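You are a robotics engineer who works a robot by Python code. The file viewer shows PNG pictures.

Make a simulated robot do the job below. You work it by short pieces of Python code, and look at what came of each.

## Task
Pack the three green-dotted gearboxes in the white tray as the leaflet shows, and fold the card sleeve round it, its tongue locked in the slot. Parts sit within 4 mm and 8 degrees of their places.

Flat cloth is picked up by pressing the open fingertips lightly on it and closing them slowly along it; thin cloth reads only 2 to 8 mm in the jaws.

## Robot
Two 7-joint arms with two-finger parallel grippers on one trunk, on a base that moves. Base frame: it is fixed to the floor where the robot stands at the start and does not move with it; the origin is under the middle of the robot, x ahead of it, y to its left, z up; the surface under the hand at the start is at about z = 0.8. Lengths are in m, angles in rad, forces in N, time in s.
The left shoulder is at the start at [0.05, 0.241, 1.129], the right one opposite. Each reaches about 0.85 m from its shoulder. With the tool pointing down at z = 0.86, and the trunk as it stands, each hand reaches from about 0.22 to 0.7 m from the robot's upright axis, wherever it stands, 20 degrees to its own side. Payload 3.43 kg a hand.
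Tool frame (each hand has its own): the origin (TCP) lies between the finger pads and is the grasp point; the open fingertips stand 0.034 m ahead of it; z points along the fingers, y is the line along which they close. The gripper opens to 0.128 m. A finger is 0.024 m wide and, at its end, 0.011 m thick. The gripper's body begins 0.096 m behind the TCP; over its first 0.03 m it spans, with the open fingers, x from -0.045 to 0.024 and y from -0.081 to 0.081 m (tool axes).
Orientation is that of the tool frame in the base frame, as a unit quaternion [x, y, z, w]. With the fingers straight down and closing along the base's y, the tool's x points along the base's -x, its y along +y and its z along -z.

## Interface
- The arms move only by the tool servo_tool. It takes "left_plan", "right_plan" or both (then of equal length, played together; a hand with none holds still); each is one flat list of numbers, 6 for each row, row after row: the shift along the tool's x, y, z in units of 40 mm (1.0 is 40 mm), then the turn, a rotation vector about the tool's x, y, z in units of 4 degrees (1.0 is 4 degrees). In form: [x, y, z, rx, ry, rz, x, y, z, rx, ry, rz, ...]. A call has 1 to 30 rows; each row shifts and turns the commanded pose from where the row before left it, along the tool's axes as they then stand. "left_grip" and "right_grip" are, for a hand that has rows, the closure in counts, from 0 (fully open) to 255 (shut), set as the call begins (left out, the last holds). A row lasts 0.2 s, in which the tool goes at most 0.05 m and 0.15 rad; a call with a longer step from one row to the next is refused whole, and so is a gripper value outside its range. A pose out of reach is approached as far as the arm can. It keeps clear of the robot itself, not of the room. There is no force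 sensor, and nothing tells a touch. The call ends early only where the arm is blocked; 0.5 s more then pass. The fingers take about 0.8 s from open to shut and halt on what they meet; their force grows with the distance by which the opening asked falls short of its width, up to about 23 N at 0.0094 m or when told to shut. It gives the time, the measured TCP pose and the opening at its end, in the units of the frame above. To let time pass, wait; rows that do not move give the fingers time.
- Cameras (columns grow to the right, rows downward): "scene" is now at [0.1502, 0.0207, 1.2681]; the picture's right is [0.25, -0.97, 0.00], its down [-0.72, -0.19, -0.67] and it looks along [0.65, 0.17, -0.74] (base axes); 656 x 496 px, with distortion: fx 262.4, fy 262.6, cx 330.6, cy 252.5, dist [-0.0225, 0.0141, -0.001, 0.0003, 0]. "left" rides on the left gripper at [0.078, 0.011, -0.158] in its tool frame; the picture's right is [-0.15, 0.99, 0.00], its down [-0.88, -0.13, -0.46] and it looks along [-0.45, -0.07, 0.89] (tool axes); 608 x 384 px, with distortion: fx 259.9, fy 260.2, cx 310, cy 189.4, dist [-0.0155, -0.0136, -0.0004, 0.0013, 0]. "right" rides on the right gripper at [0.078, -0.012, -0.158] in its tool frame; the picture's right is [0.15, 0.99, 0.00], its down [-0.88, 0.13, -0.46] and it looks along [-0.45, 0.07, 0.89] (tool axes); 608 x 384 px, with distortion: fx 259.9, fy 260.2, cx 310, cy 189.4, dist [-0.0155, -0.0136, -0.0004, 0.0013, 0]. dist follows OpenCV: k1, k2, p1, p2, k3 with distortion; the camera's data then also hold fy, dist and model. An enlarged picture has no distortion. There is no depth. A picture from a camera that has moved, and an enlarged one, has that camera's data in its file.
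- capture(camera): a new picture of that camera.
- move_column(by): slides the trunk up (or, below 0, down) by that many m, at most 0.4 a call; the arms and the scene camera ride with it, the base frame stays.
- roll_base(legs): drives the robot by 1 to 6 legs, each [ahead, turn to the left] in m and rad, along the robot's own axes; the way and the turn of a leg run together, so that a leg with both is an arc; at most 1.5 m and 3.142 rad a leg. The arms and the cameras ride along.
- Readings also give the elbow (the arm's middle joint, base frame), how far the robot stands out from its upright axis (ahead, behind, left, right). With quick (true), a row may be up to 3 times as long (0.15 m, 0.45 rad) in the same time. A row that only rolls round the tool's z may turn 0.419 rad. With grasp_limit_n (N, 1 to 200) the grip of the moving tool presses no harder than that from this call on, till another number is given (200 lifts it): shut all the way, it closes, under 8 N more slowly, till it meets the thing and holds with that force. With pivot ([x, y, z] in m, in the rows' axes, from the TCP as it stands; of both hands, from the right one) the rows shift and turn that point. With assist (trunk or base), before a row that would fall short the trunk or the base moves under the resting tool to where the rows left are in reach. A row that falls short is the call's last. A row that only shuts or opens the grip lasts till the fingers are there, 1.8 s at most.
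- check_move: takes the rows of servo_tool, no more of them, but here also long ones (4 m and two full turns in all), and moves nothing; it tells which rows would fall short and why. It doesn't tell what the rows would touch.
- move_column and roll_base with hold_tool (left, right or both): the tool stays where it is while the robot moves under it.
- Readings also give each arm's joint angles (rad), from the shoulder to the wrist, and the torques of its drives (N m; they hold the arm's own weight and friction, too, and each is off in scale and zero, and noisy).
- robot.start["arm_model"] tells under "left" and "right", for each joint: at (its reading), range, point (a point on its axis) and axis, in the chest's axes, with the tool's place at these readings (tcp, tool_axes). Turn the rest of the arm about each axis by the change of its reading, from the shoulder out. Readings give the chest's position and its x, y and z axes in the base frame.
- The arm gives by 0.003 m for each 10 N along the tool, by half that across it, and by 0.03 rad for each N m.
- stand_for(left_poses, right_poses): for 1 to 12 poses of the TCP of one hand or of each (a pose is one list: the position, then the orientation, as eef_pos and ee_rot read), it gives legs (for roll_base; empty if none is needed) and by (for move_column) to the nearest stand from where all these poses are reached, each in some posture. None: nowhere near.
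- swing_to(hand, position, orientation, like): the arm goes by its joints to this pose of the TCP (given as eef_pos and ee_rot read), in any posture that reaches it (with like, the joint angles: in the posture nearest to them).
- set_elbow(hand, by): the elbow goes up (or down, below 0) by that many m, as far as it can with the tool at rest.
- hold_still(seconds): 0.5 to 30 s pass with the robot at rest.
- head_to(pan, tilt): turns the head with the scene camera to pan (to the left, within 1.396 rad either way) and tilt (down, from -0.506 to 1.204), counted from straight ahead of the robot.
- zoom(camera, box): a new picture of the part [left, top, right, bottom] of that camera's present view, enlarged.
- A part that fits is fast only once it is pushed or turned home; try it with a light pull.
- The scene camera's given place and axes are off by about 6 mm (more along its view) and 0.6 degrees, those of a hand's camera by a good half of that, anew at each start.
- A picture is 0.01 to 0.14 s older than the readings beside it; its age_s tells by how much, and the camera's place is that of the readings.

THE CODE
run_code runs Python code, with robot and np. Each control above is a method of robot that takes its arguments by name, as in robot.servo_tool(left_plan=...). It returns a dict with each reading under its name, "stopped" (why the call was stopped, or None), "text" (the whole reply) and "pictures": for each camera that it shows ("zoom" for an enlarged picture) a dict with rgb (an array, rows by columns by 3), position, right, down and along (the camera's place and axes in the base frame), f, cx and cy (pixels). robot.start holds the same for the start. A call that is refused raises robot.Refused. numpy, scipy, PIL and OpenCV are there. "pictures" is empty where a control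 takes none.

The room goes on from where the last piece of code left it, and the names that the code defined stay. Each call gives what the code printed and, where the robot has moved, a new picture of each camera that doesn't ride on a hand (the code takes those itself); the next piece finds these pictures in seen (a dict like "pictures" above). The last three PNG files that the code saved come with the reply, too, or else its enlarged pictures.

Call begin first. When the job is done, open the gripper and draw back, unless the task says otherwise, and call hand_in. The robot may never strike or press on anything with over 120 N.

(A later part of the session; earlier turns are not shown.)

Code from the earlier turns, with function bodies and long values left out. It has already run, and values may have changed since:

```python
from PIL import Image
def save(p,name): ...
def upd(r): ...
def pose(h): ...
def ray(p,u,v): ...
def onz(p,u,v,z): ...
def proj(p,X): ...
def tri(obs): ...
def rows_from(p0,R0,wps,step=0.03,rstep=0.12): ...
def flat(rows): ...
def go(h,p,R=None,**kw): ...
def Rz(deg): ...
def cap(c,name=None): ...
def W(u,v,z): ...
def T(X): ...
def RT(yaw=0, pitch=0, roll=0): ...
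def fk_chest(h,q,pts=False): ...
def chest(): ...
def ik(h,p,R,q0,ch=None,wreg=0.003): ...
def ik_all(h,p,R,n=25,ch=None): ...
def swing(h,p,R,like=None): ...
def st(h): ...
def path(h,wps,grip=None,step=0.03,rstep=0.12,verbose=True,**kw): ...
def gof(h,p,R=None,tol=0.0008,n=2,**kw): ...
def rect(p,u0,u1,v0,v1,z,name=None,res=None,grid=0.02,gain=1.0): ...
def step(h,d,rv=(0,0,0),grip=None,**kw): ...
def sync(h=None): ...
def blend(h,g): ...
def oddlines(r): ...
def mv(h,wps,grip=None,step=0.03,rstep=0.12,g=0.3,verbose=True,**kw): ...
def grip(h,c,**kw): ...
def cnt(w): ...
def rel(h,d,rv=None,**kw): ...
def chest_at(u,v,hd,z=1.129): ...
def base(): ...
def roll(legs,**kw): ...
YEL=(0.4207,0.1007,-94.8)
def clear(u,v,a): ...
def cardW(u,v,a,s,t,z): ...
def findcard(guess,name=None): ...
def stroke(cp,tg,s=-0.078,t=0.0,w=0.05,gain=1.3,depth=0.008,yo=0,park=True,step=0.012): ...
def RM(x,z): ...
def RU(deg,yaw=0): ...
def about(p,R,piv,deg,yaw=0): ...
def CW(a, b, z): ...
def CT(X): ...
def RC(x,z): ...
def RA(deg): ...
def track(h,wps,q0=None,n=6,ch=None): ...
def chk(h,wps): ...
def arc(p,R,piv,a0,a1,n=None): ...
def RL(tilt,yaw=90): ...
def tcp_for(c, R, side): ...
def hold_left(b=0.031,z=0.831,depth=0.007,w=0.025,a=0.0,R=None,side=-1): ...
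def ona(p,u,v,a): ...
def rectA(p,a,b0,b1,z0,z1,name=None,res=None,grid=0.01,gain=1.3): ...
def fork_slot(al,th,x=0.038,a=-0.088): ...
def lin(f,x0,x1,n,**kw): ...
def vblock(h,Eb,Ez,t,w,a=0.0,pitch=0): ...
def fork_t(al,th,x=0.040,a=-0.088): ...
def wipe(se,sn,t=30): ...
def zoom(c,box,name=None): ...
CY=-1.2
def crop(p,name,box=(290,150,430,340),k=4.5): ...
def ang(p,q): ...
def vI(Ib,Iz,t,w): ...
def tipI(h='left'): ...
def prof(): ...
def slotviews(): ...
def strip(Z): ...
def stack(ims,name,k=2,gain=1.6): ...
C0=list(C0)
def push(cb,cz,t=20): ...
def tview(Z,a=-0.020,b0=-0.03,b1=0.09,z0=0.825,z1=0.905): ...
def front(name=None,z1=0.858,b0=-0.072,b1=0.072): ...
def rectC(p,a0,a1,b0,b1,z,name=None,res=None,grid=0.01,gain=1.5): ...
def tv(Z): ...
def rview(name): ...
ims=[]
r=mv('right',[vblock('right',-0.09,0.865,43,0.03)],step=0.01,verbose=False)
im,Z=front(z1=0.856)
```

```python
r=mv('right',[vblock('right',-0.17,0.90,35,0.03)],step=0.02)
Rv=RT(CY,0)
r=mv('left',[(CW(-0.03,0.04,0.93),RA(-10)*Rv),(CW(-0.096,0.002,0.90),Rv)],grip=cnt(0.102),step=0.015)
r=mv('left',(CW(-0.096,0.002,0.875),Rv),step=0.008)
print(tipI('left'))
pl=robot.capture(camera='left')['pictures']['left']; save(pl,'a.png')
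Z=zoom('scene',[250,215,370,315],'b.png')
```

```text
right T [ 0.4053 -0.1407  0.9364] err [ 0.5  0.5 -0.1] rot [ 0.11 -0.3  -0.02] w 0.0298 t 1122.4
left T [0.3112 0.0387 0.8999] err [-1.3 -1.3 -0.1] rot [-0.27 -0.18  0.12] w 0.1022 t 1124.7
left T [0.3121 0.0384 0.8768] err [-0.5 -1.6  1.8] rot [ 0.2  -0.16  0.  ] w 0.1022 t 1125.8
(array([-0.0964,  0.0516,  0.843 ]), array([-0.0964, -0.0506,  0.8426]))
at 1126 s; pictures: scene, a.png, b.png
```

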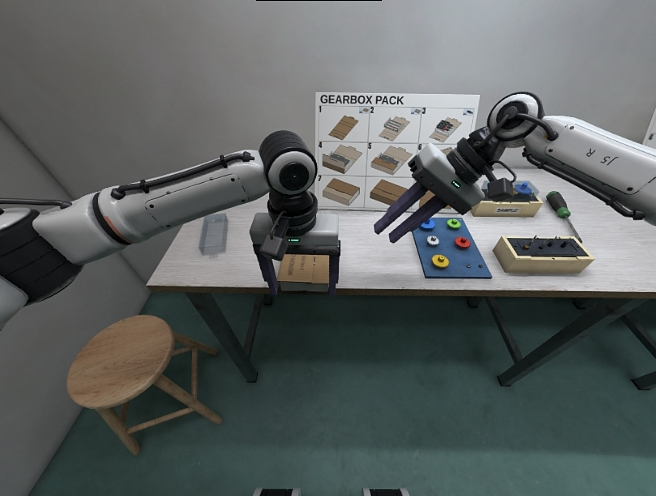

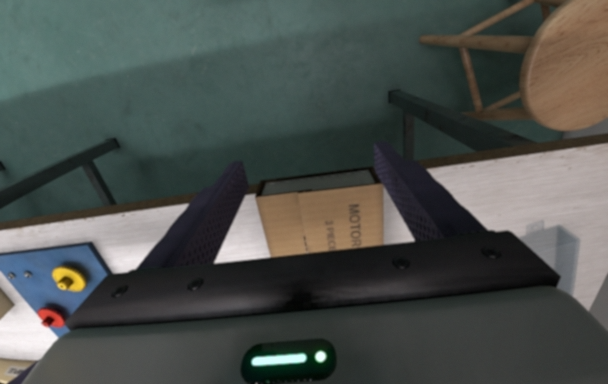

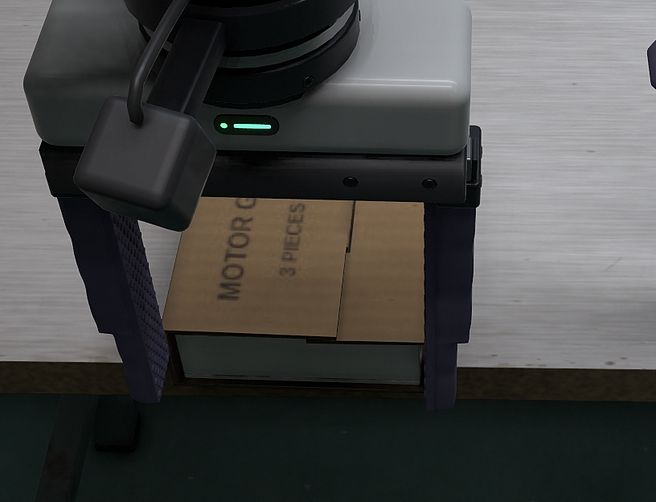

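```python
r=mv('left',(CW(-0.096,0.0035,0.843),Rv),grip=cnt(0.097),step=0.008)
r=mv('left',(CW(-0.086,0.0035,0.843),Rv),step=0.003)
r=mv('left',(CW(-0.075,0.0035,0.843),Rv),step=0.003)
Z=zoom('scene',[250,215,370,315],'b.png')
pl=robot.capture(camera='left')['pictures']['left']; q=proj(pl,[CW(-0.07,0.002,0.82)])[0]
Zl=zoom('left',[q[0]-100,q[1]-60,q[0]+100,q[1]+66],'a.png')
```

```text
left T [0.3123 0.0424 0.8438] err [-0.3  0.9  0.8] rot [ 0.22 -0.05  0.  ] w 0.0972 t 1127.2
left T [0.3232 0.0404 0.8421] err [ 0.6 -0.9 -0.9] rot [ 0.22 -0.05  0.  ] w 0.0972 t 1128.4
left T [0.3316 0.0419 0.842 ] err [-2.   0.8 -1. ] rot [-0.36 -0.04 -0.11] w 0.0972 t 1129.3
at 1129 s; pictures: scene, b.png, a.png
```

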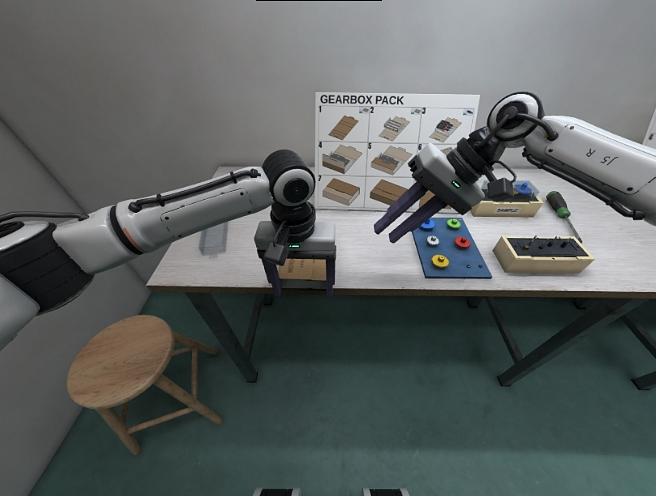

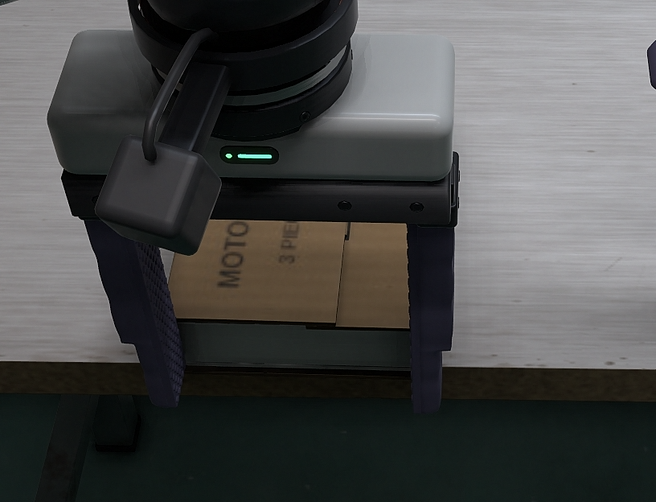

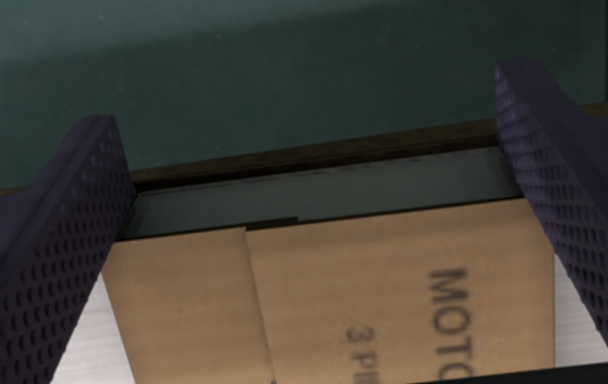

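```python
r=mv('left',(CW(-0.046,0.0035,0.843),Rv),step=0.003)
r=mv('left',(CW(-0.060,0.0035,0.845),Rv),step=0.004)
r=mv('left',[(CW(-0.062,0.0035,0.89),Rv),(CW(-0.02,0.10,0.93),RA(-15)*Rv),vblock('left',0.15,0.88,30,0.097,a=0.03)],step=0.015)
Z=zoom('scene',[250,205,360,288],'b.png')
rectC(Z,-0.07,0.14,-0.09,0.09,0.8385,'a.png',gain=1.3)
```

```text
left T [0.3622 0.0414 0.8419] err [-0.4  0.9 -1.1] rot [-0.36 -0.04 -0.11] w 0.0972 t 1131.6
left T [0.3499 0.0415 0.8442] err [ 1.3  0.7 -0.8] rot [ 0.22 -0.05 -0.11] w 0.0972 t 1132.7
left T [0.4412 0.1617 0.9326] err [ 0.1  1.3 -1.1] rot [ 0.11  0.25 -0.16] w 0.0972 t 1136.4
at 1136 s; pictures: scene, b.png, a.png
```

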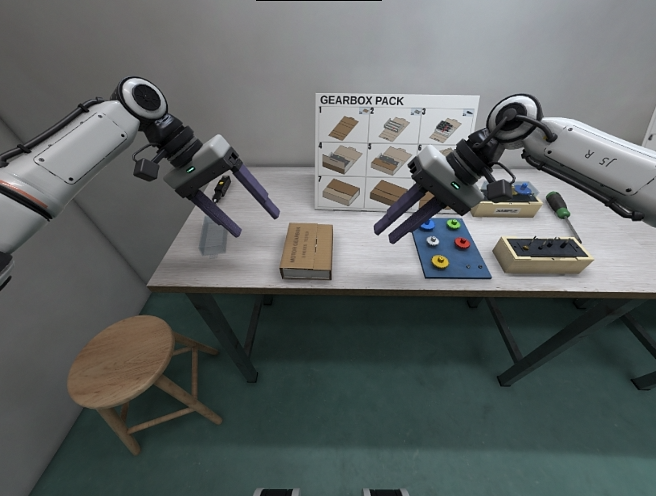

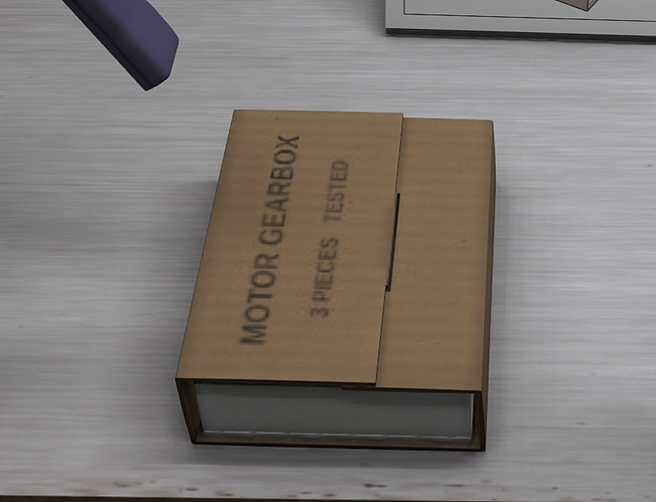

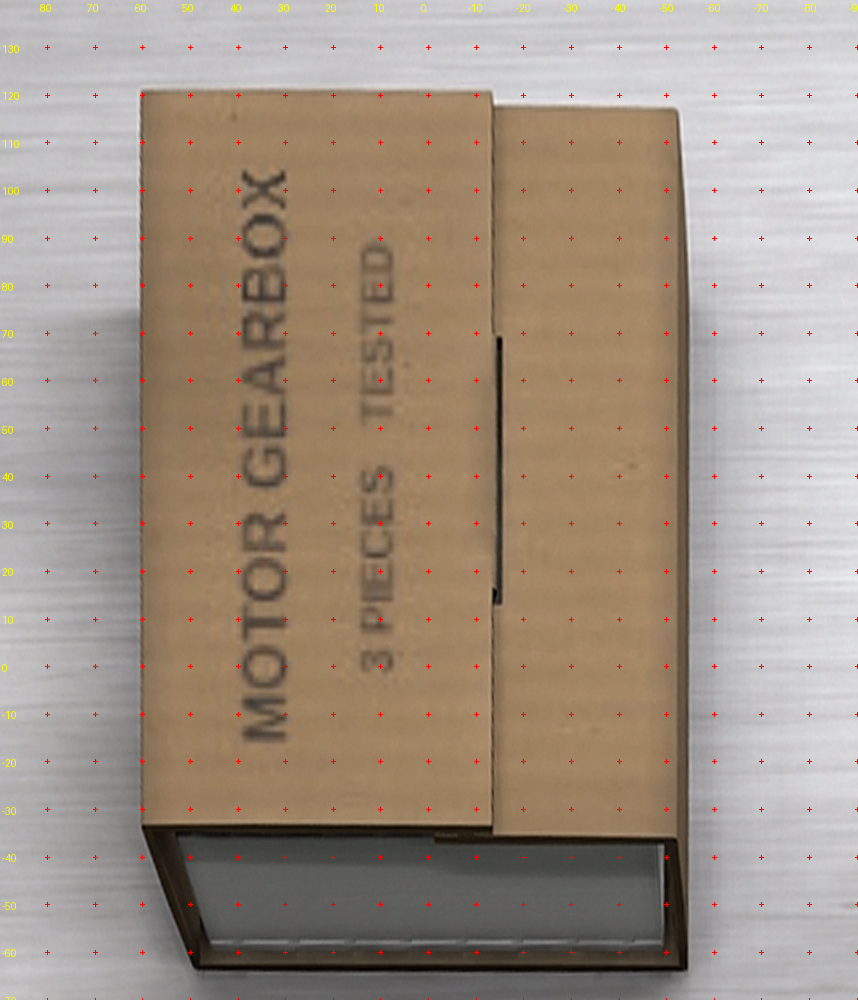

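```python
C0[0]+=0.041; C0[1]+=0.002
r=mv('right',[vblock('right',-0.24,0.93,35,0.03,a=-0.04)],step=0.02)
r=mv('left',[vblock('left',0.085,0.83,40,0.08),vblock('left',0.072,0.8125,40,0.08)],grip=cnt(0.08),step=0.008)
r=mv('left',[vblock('left',0.040,0.8125,40,0.08)],step=0.003); print(tipI('left'))
Z=zoom('scene',[255,205,385,303],'b.png')
```

```text
right T [ 0.4071 -0.2087  0.9677] err [ 2.8 -0.4  1.2] rot [ 0.11 -0.3  -0.02] w 0.0298 t 1137.6
left T [0.4501 0.102  0.8657] err [-0.7  0.8  1.4] rot [0.   0.04 0.14] w 0.0805 t 1140.4
left T [0.4493 0.0672 0.8642] err [-0.9 -2.1 -0.1] rot [ 0.02 -0.08  0.16] w 0.0805 t 1142.9
(array([-0.0008,  0.0381,  0.8123]), array([-0.0007, -0.0235,  0.864 ]))
at 1143 s; pictures: scene, b.png
```

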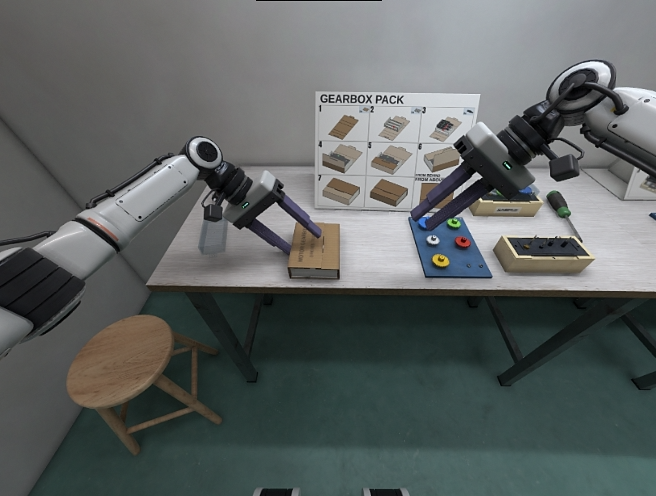

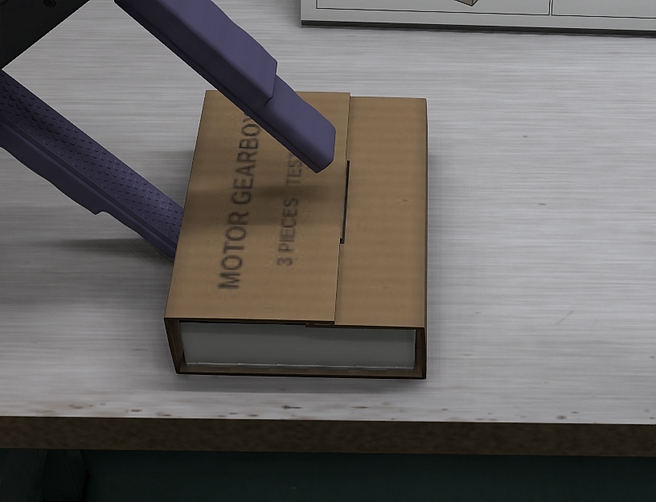

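```python
r=mv('left',[vblock('left',-0.032,0.8125,40,0.08)],step=0.003); print(tipI('left'))
r=mv('left',[vblock('left',-0.015,0.814,40,0.08)],step=0.005)
r=mv('left',[vblock('left',0.03,0.86,35,0.08),vblock('left',0.14,0.92,20,0.08,a=-0.03)],step=0.02)
Z=zoom('scene',[285,205,395,288],'b.png')
rectC(Z,-0.11,0.10,-0.16,0.02,0.8385,'a.png',gain=1.3)
print(base()); st('left'); st('right')
```

```text
left T [ 0.4491 -0.0035  0.8655] err [ 0.4 -0.7  1.2] rot [-0.03 -0.14  0.32] w 0.0805 t 1148.1
(array([ 0.0005, -0.0325,  0.8136]), array([ 0.0007, -0.0942,  0.8654]))
left T [0.4493 0.0155 0.8662] err [0.3 1.3 0.4] rot [-0.15 -0.15  0.21] w 0.0803 t 1149.3
left T [0.4236 0.152  0.966 ] err [ 1.7 -0.6  0.4] rot [-0.01  0.11 -0.04] w 0.0803 t 1151.8
(np.float64(-0.15033800228782637), np.float64(-0.020453974384102302), np.float64(0.6329033642590964))
left T [0.4236 0.152  0.966 ] w 0.0803 q [1.447, 0.534, -1.121, 1.154, 1.609, -1.691, 0.588] tq [16.22, 0.41, 5.12, 1.14, 0.35, 0.08, -0.01]
right T [ 0.4071 -0.2085  0.9672] w 0.0298 q [1.454, 0.785, -1.269, 1.292, -1.183, 1.445, -2.615] tq [15.07, 2.02, 6.95, -0.22, 0.51, -0.5, -0.03]
at 1152 s; pictures: scene, b.png, a.png
```

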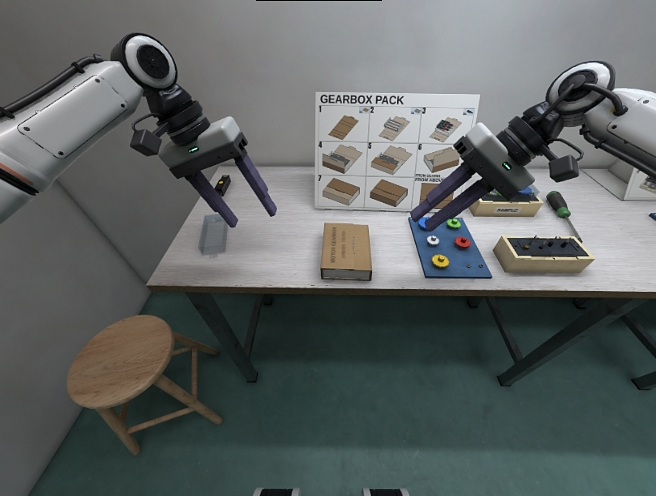

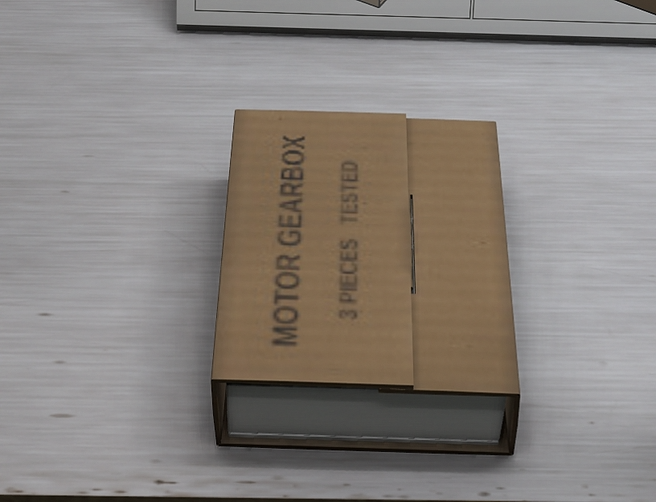

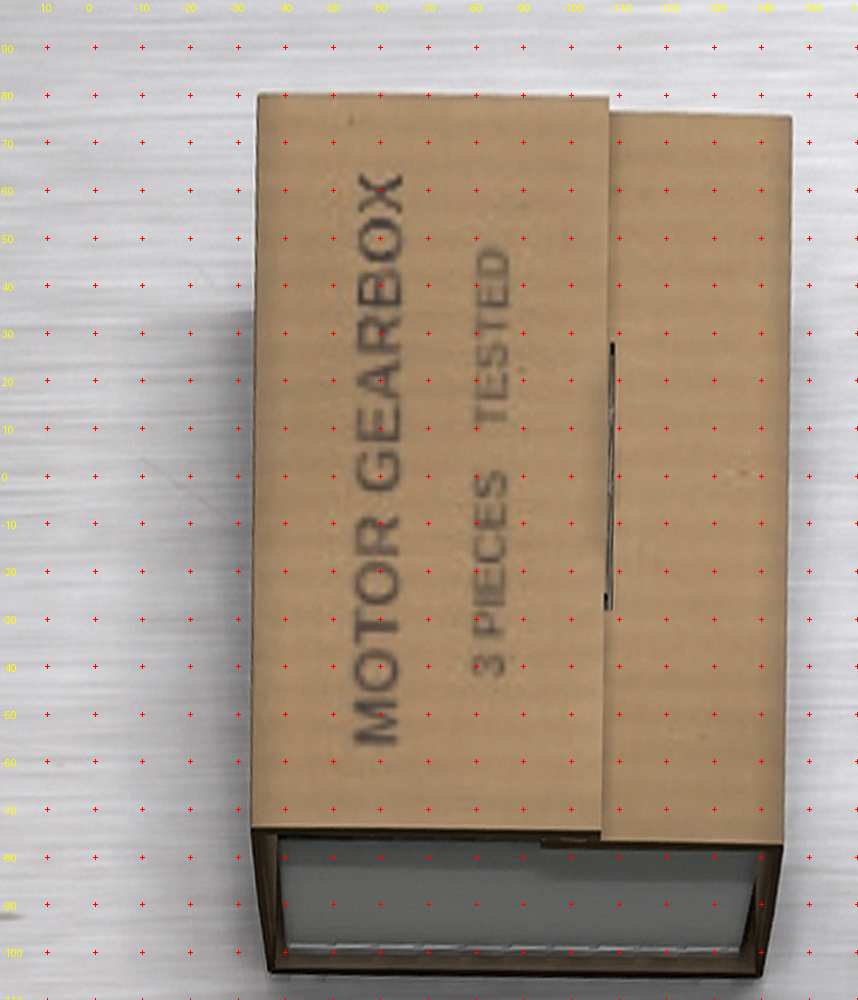

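```python
C0[1]+=-0.0895; C0[0]+=-0.001
print(YEL)
wr=[(W(0.30,-0.26,1.0),RT(0,0)),(W(0.17,-0.32,1.0),RT(0,0))]
wl=[(W(0.33,0.22,1.0),RT(0,0)),(W(0.22,0.28,1.0),RT(0,0))]
chk('right',wr); chk('left',wl)
r=mv('right',wr); r=mv('left',wl)
print(r['text'][-900:])
```

```text
(0.4207, 0.1007, -94.8)
6 every row is in reach
5 every row is in reach
right T [ 0.1714 -0.3188  0.9992] err [ 1.4  1.2 -0.8] rot [-0.22  0.04 -0.03] w 0.0298 t 1154.6
left T [0.2197 0.2812 0.9978] err [-0.3  1.2 -2.2] rot [ 0.09 -0.13 -0.03] w 0.0803 t 1156.9
, 0.3437, 0.9978]
left_ee_rot: [-0.194, 0.981, 0.001, 0.001]
left_grip_width: 0.0803
left_joint angles: [1.707, 1.162, -1.353, 2.07, 1.787, -1.845, 0.932]
left_joint torques: [9.01, -1.2, 5.61, -1.65, 0.07, -0.1, 0.04]
left_elbow: [-0.1598, 0.4719, 1.1486]
right_eef_pos: [0.2797, -0.2295, 0.9991]
right_ee_rot: [-0.193, 0.981, -0.002, -0.001]
right_grip_width: 0.0298
right_joint angles: [1.698, 1.29, -1.288, 2.257, -1.279, 1.862, -2.115]
right_joint torques: [7.82, 0.43, 5.47, -2.73, 0.03, -0.01, -0.02]
right_elbow: [0.2153, -0.5087, 1.1468]
left joints allow a turn about the tool's z of: [3.84, -2.094]
trunk travel left (down, up): [-0.302, 0.099]
robot x, y, heading: [-0.1312, -0.0762, 0.402]
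stands out: [0.422, 0.28, 0.583, 0.598]
chest position: [-0.1317, -0.0756, 1.1258]
chest axes: [[0.9211, 0.3893, -0.0001], [-0.3893, 0.9211, 0.0], [0.0001, 0.0, 1.0]]
head pan, tilt: [0.002, 0.801]
at 1157 s; pictures: scene
```

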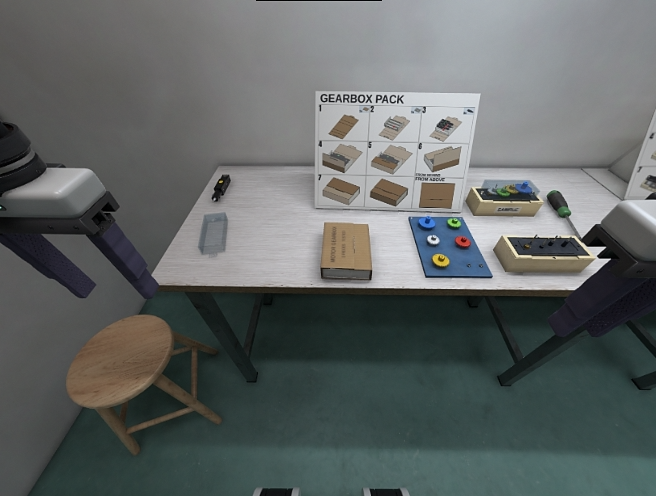

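```python
p=seen['scene']
def onz(p,u,v,z):
    o,d=ray(p,u,v); return T(o+d*(z-o[2])/d[2])
for nm,(u,v,z) in dict(wall1=(148,300,0),wall2=(5,487,0),stoolleg1=(219,422,0),stoolleg2=(135,453,0),stoolleg3=(216,354,0),tableleg=(251,381,0),yellow=(220,190,0.82),base_l=(255,490,0.25),base_r=(408,490,0.25)).items():
    print(nm,onz(p,u,v,z))
print(robot.stand_for(left_poses=[list(W(0.721,0.334,0.847))+list(RT(0,0).as_quat()),list(W(0.721,0.334,0.93))+list(RT(0,0).as_quat())])['text'])
```

```text
wall1 [0.8409 1.0437 0.    ]
wall2 [0.0542 1.1448 0.    ]
stoolleg1 [0.2452 0.4488 0.    ]
stoolleg2 [0.1396 0.7434 0.    ]
stoolleg3 [0.5321 0.5509 0.    ]
tableleg [0.4088 0.3506 0.    ]
yellow [0.7059 0.3326 0.82  ]
base_l [0.0306 0.2006 0.25  ]
base_r [ 0.0351 -0.2425  0.25  ]
legs: [[0.375, 0.0]]
by: 0.0
at 1157 s; pictures: scene
```

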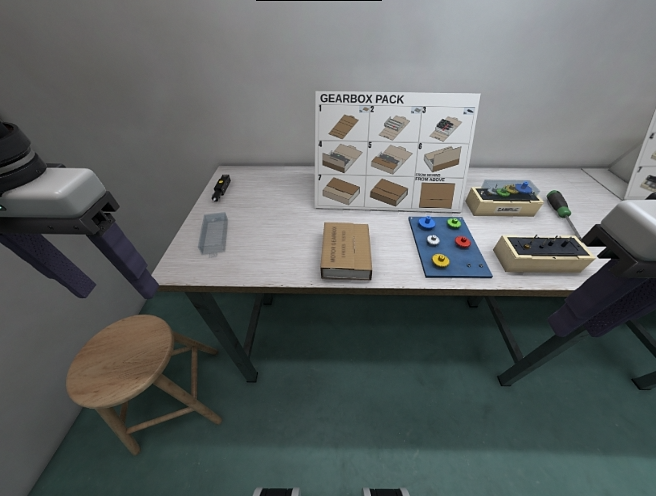

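```python
r=roll([[0.29,0]])
print(T(pose('left')[0]),T(pose('right')[0]))
wl=[(W(0.60,0.32,0.97),RT(0,0)),(W(0.721,0.334,0.93),RT(0,0)),(W(0.721,0.334,0.847),RT(0,0))]
chk('left',wl)
```

```text
base [ 0.133 -0.02   0.805] []
[0.5027 0.2834 0.9984] [ 0.4557 -0.3158  0.9997]
7 every row is in reach
at 1159 s; pictures: scene
```

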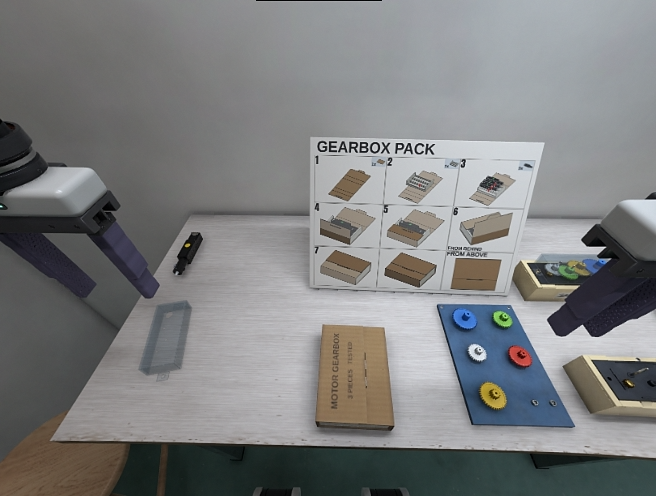

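```python
r=mv('left',[(W(0.60,0.32,0.97),RT(0,0)),(W(0.721,0.334,0.92),RT(0,0))],grip=cnt(0.06),step=0.025)
pl=robot.capture(camera='left')['pictures']['left']
q=proj(pl,[W(0.721,0.334,0.82)])[0]
Zl=zoom('left',[q[0]-130,q[1]-110,q[0]+130,q[1]+54],'b.png')
_=rect(Zl,0.63,0.80,0.27,0.40,0.824,'a.png',grid=0.01,gain=1.4)
print(T(np.array(pl['position'])))
```

```text
left T [0.7217 0.3337 0.9212] err [ 0.7 -0.3  1.2] rot [0.16 0.2  0.09] w 0.0602 t 1161.9
[0.6438 0.3437 1.0805]
at 1162 s; pictures: scene, b.png, a.png
```

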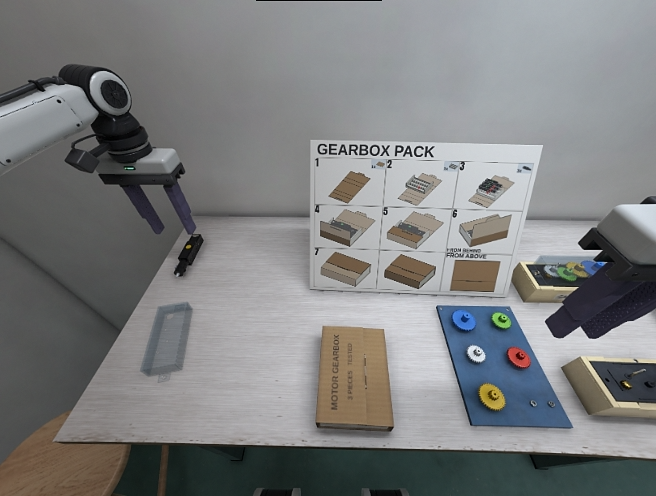

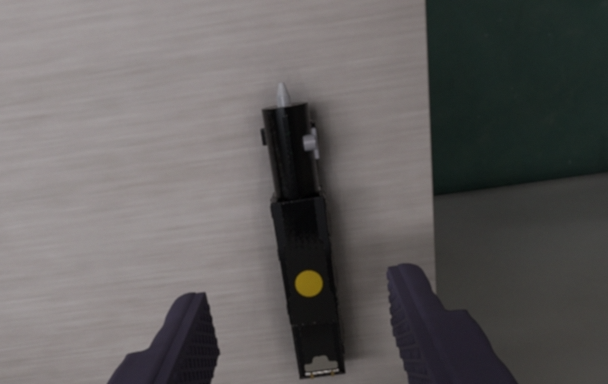

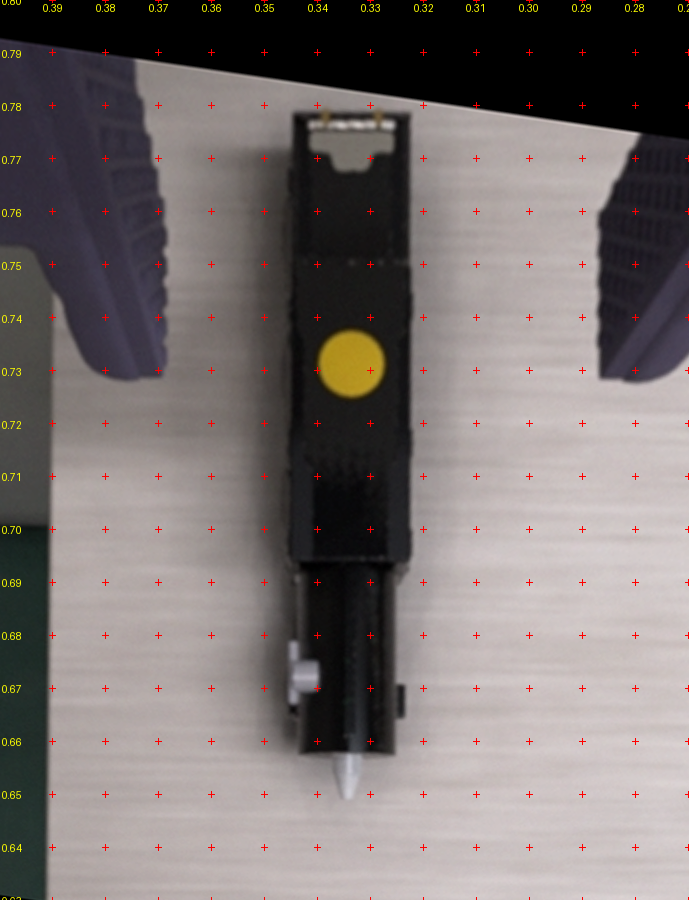

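```python
r=mv('left',(W(0.721,0.3337,0.87),RT(0,0)),step=0.015)
r=mv('left',(W(0.721,0.3337,0.846),RT(0,0)),step=0.006)
r=grip('left',255,grasp_limit_n=18)
zg=T(pose('left')[0]); print('grip at',zg)
r=mv('left',(W(0.721,0.3337,0.92),RT(0,0)),step=0.012)
wl=[(W(0.58,0.22,0.94),RT(-40,0)),(W(YEL[0],YEL[1],0.93),RT(YEL[2],0)),(W(YEL[0],YEL[1],0.846),RT(YEL[2],0))]
chk('left',wl)
```

```text
left T [0.7205 0.3342 0.8701] err [-0.5  0.5  0.1] rot [0.13 0.09 0.09] w 0.0602 t 1163.8
left T [0.7214 0.3339 0.8463] err [0.4 0.2 0.3] rot [0.13 0.09 0.09] w 0.0602 t 1165.3
grip left 0.022 [0.7204 0.336  0.847 ]
grip at [0.7204 0.336  0.847 ]
left T [0.7194 0.3339 0.9207] err [-1.6  0.2  0.7] rot [-0.4  -0.27 -0.03] w 0.022 t 1168.6
10 every row is in reach
at 1169 s; pictures: scene
```

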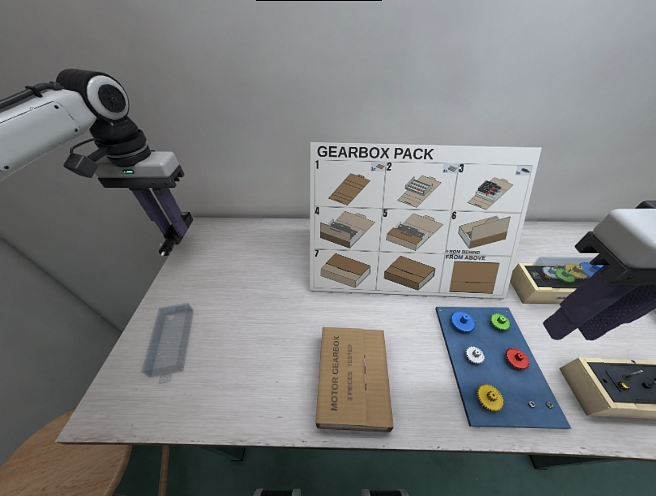

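```python
r=mv('left',wl[:2],step=0.02,rstep=0.08)
r=mv('left',(W(YEL[0],YEL[1],0.865),RT(YEL[2],0)),step=0.012)
Z=zoom('scene',[190,290,410,456],'b.png')
```

```text
left T [0.4209 0.1018 0.9323] err [0.2 1.1 2.3] rot [-0.1  -0.06 -0.35] w 0.022 t 1173.5
left T [0.4205 0.1008 0.865 ] err [-0.2  0.1  0. ] rot [-0.1  -0.06 -0.19] w 0.022 t 1175.0
at 1175 s; pictures: scene, b.png
```

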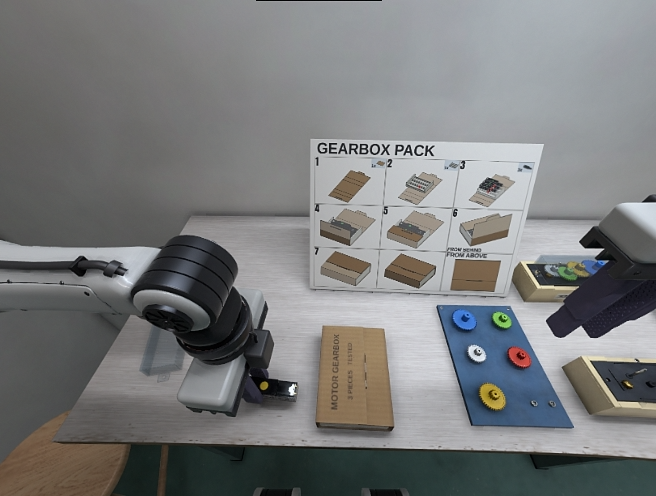

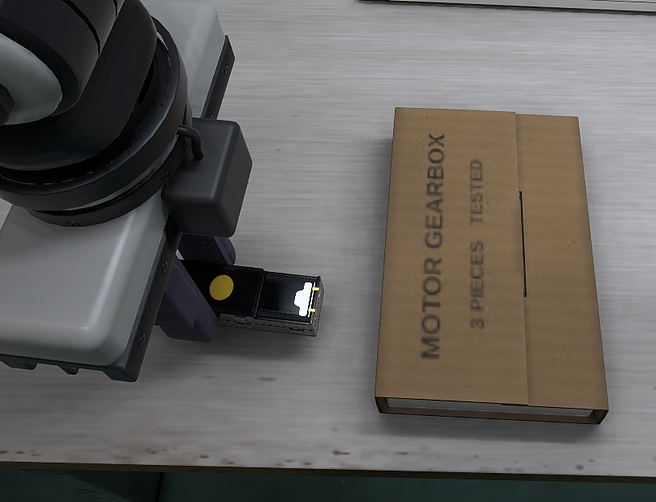

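```python
Ry=RT(YEL[2],0)
r=mv('left',(W(YEL[0],YEL[1],0.8455),Ry),step=0.004)
r=grip('left',cnt(0.05),grasp_limit_n=200)
r=mv('left',(W(YEL[0],YEL[1],0.93),Ry),step=0.012)
r=mv('left',[(W(0.45,0.2,0.97),RT(-45,0)),(W(0.46,0.30,1.0),RT(0,0))],step=0.025,rstep=0.1)
Z=zoom('scene',[190,290,410,456],'b.png')
_=rect(Z,0.34,0.56,-0.13,0.21,0.824,'a.png',grid=0.02,gain=1.2)
```

```text
left T [0.4198 0.1002 0.8451] err [-0.9 -0.5 -0.4] rot [-0.16  0.04 -0.19] w 0.022 t 1176.2
grip left 0.0499 [0.4186 0.099  0.8477]
left T [0.4189 0.1015 0.9305] err [-1.8  0.8  0.5] rot [-0.16  0.04  0.22] w 0.0499 t 1179.0
left T [0.4597 0.301  1.0013] err [-0.3  1.   1.3] rot [ 0.09 -0.13  0.09] w 0.0499 t 1182.8
at 1183 s; pictures: scene, b.png, a.png
```

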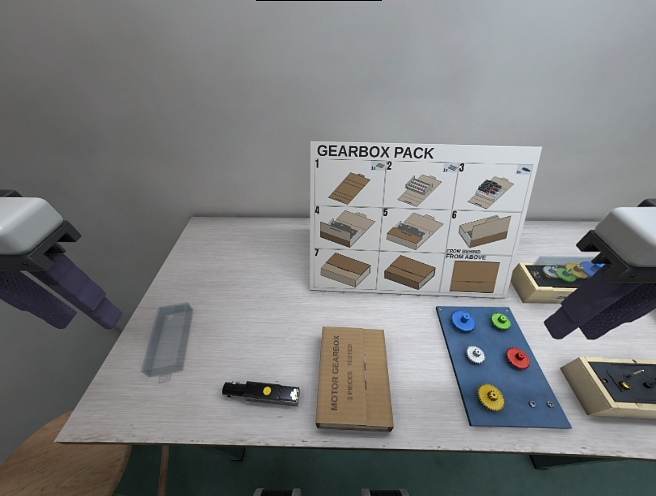

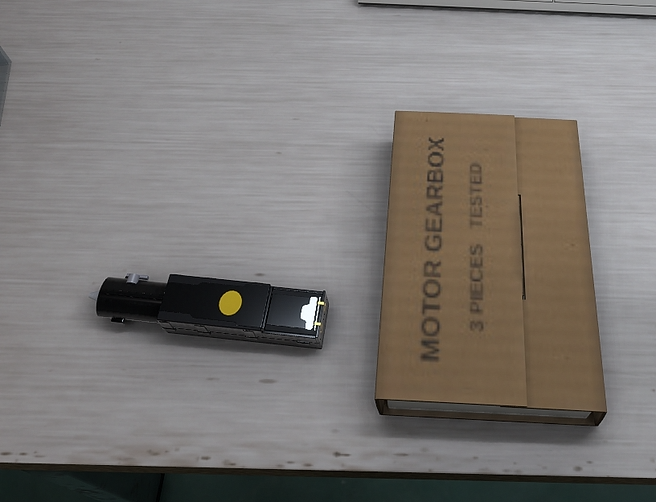

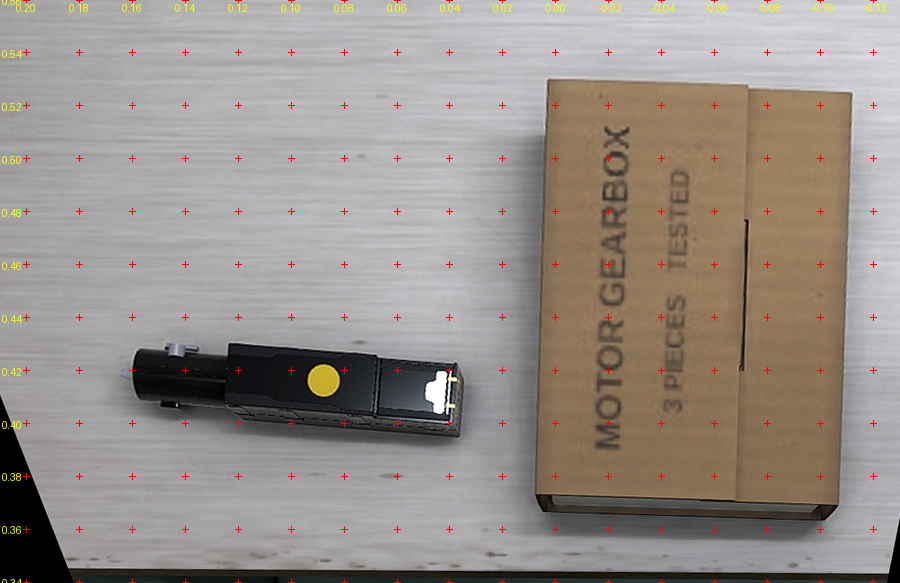

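```python
p0=robot.start['pictures']['scene']; p1=robot.capture(camera='scene')['pictures']['scene']
i0,_,_=rect(p0,0.30,0.92,-0.75,0.45,0.815,None,res=0.0012,grid=0)
i1,_,_=rect(p1,0.30,0.92,-0.75,0.45,0.815,None,res=0.0012,grid=0)
Image.fromarray(np.vstack([i0,i1])).save('c.png')
r=upd(robot.servo_tool(left_plan=[0.0]*6,right_plan=[0.0]*6,left_grip=0,right_grip=0))
r=roll([[-0.25,0]])
p=robot.capture(camera='scene')['pictures']['scene']
q=proj(p,[CW(0,0,0.82)])[0]; print(q)
Z=zoom('scene',[q[0]-55,q[1]-38,q[0]+55,q[1]+45],'b.png')
rectA(Z,-0.075,-0.072,0.072,0.795,0.86,'a.png',gain=1.9)
print(CT(np.array(Z['position'])))
```

```text
base [-0.113 -0.017  0.232] []
[346.4814 263.2887]
[-0.4087  0.0245  1.276 ]
at 1187 s; pictures: scene, c.png, b.png, a.png
```

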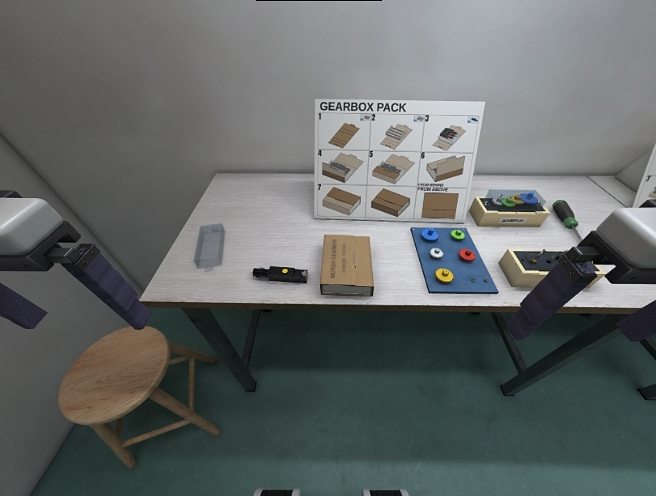

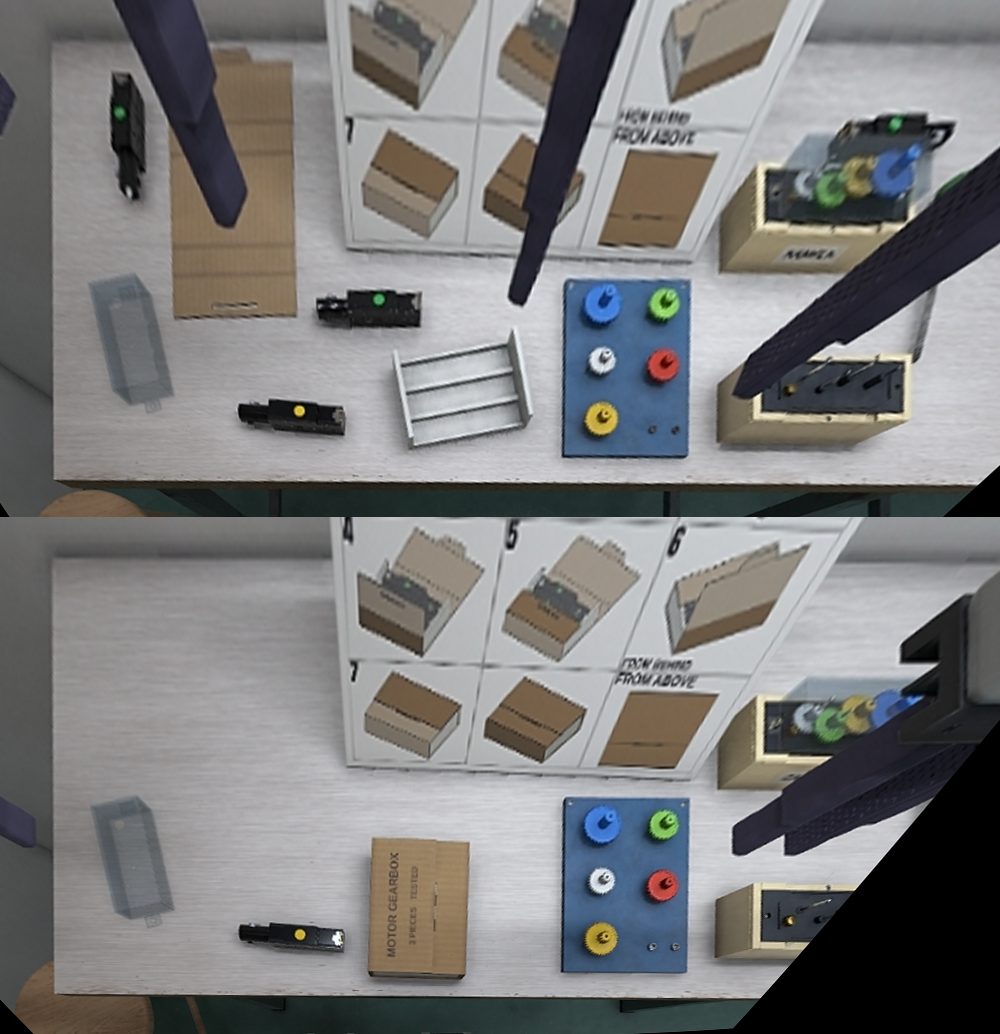

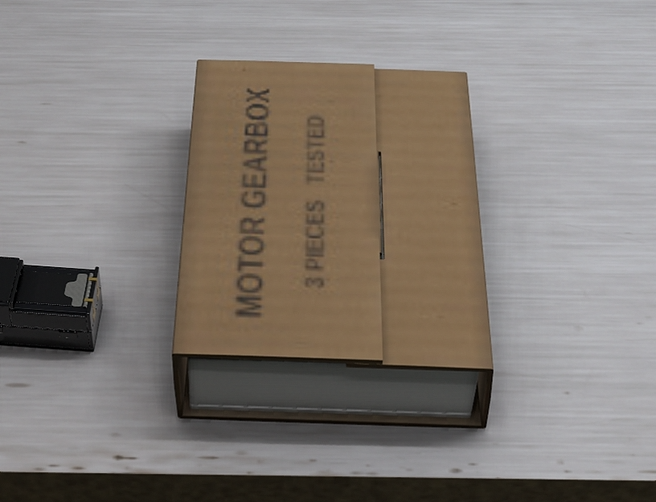

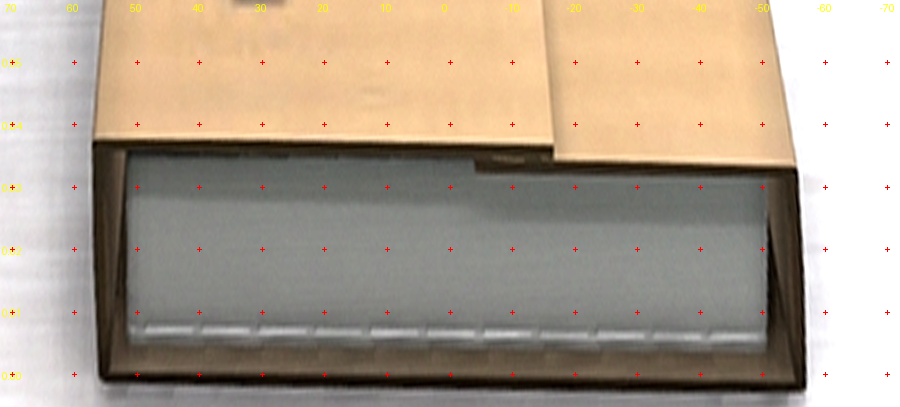

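Request:
hand_in()

```text
Handed in.
```

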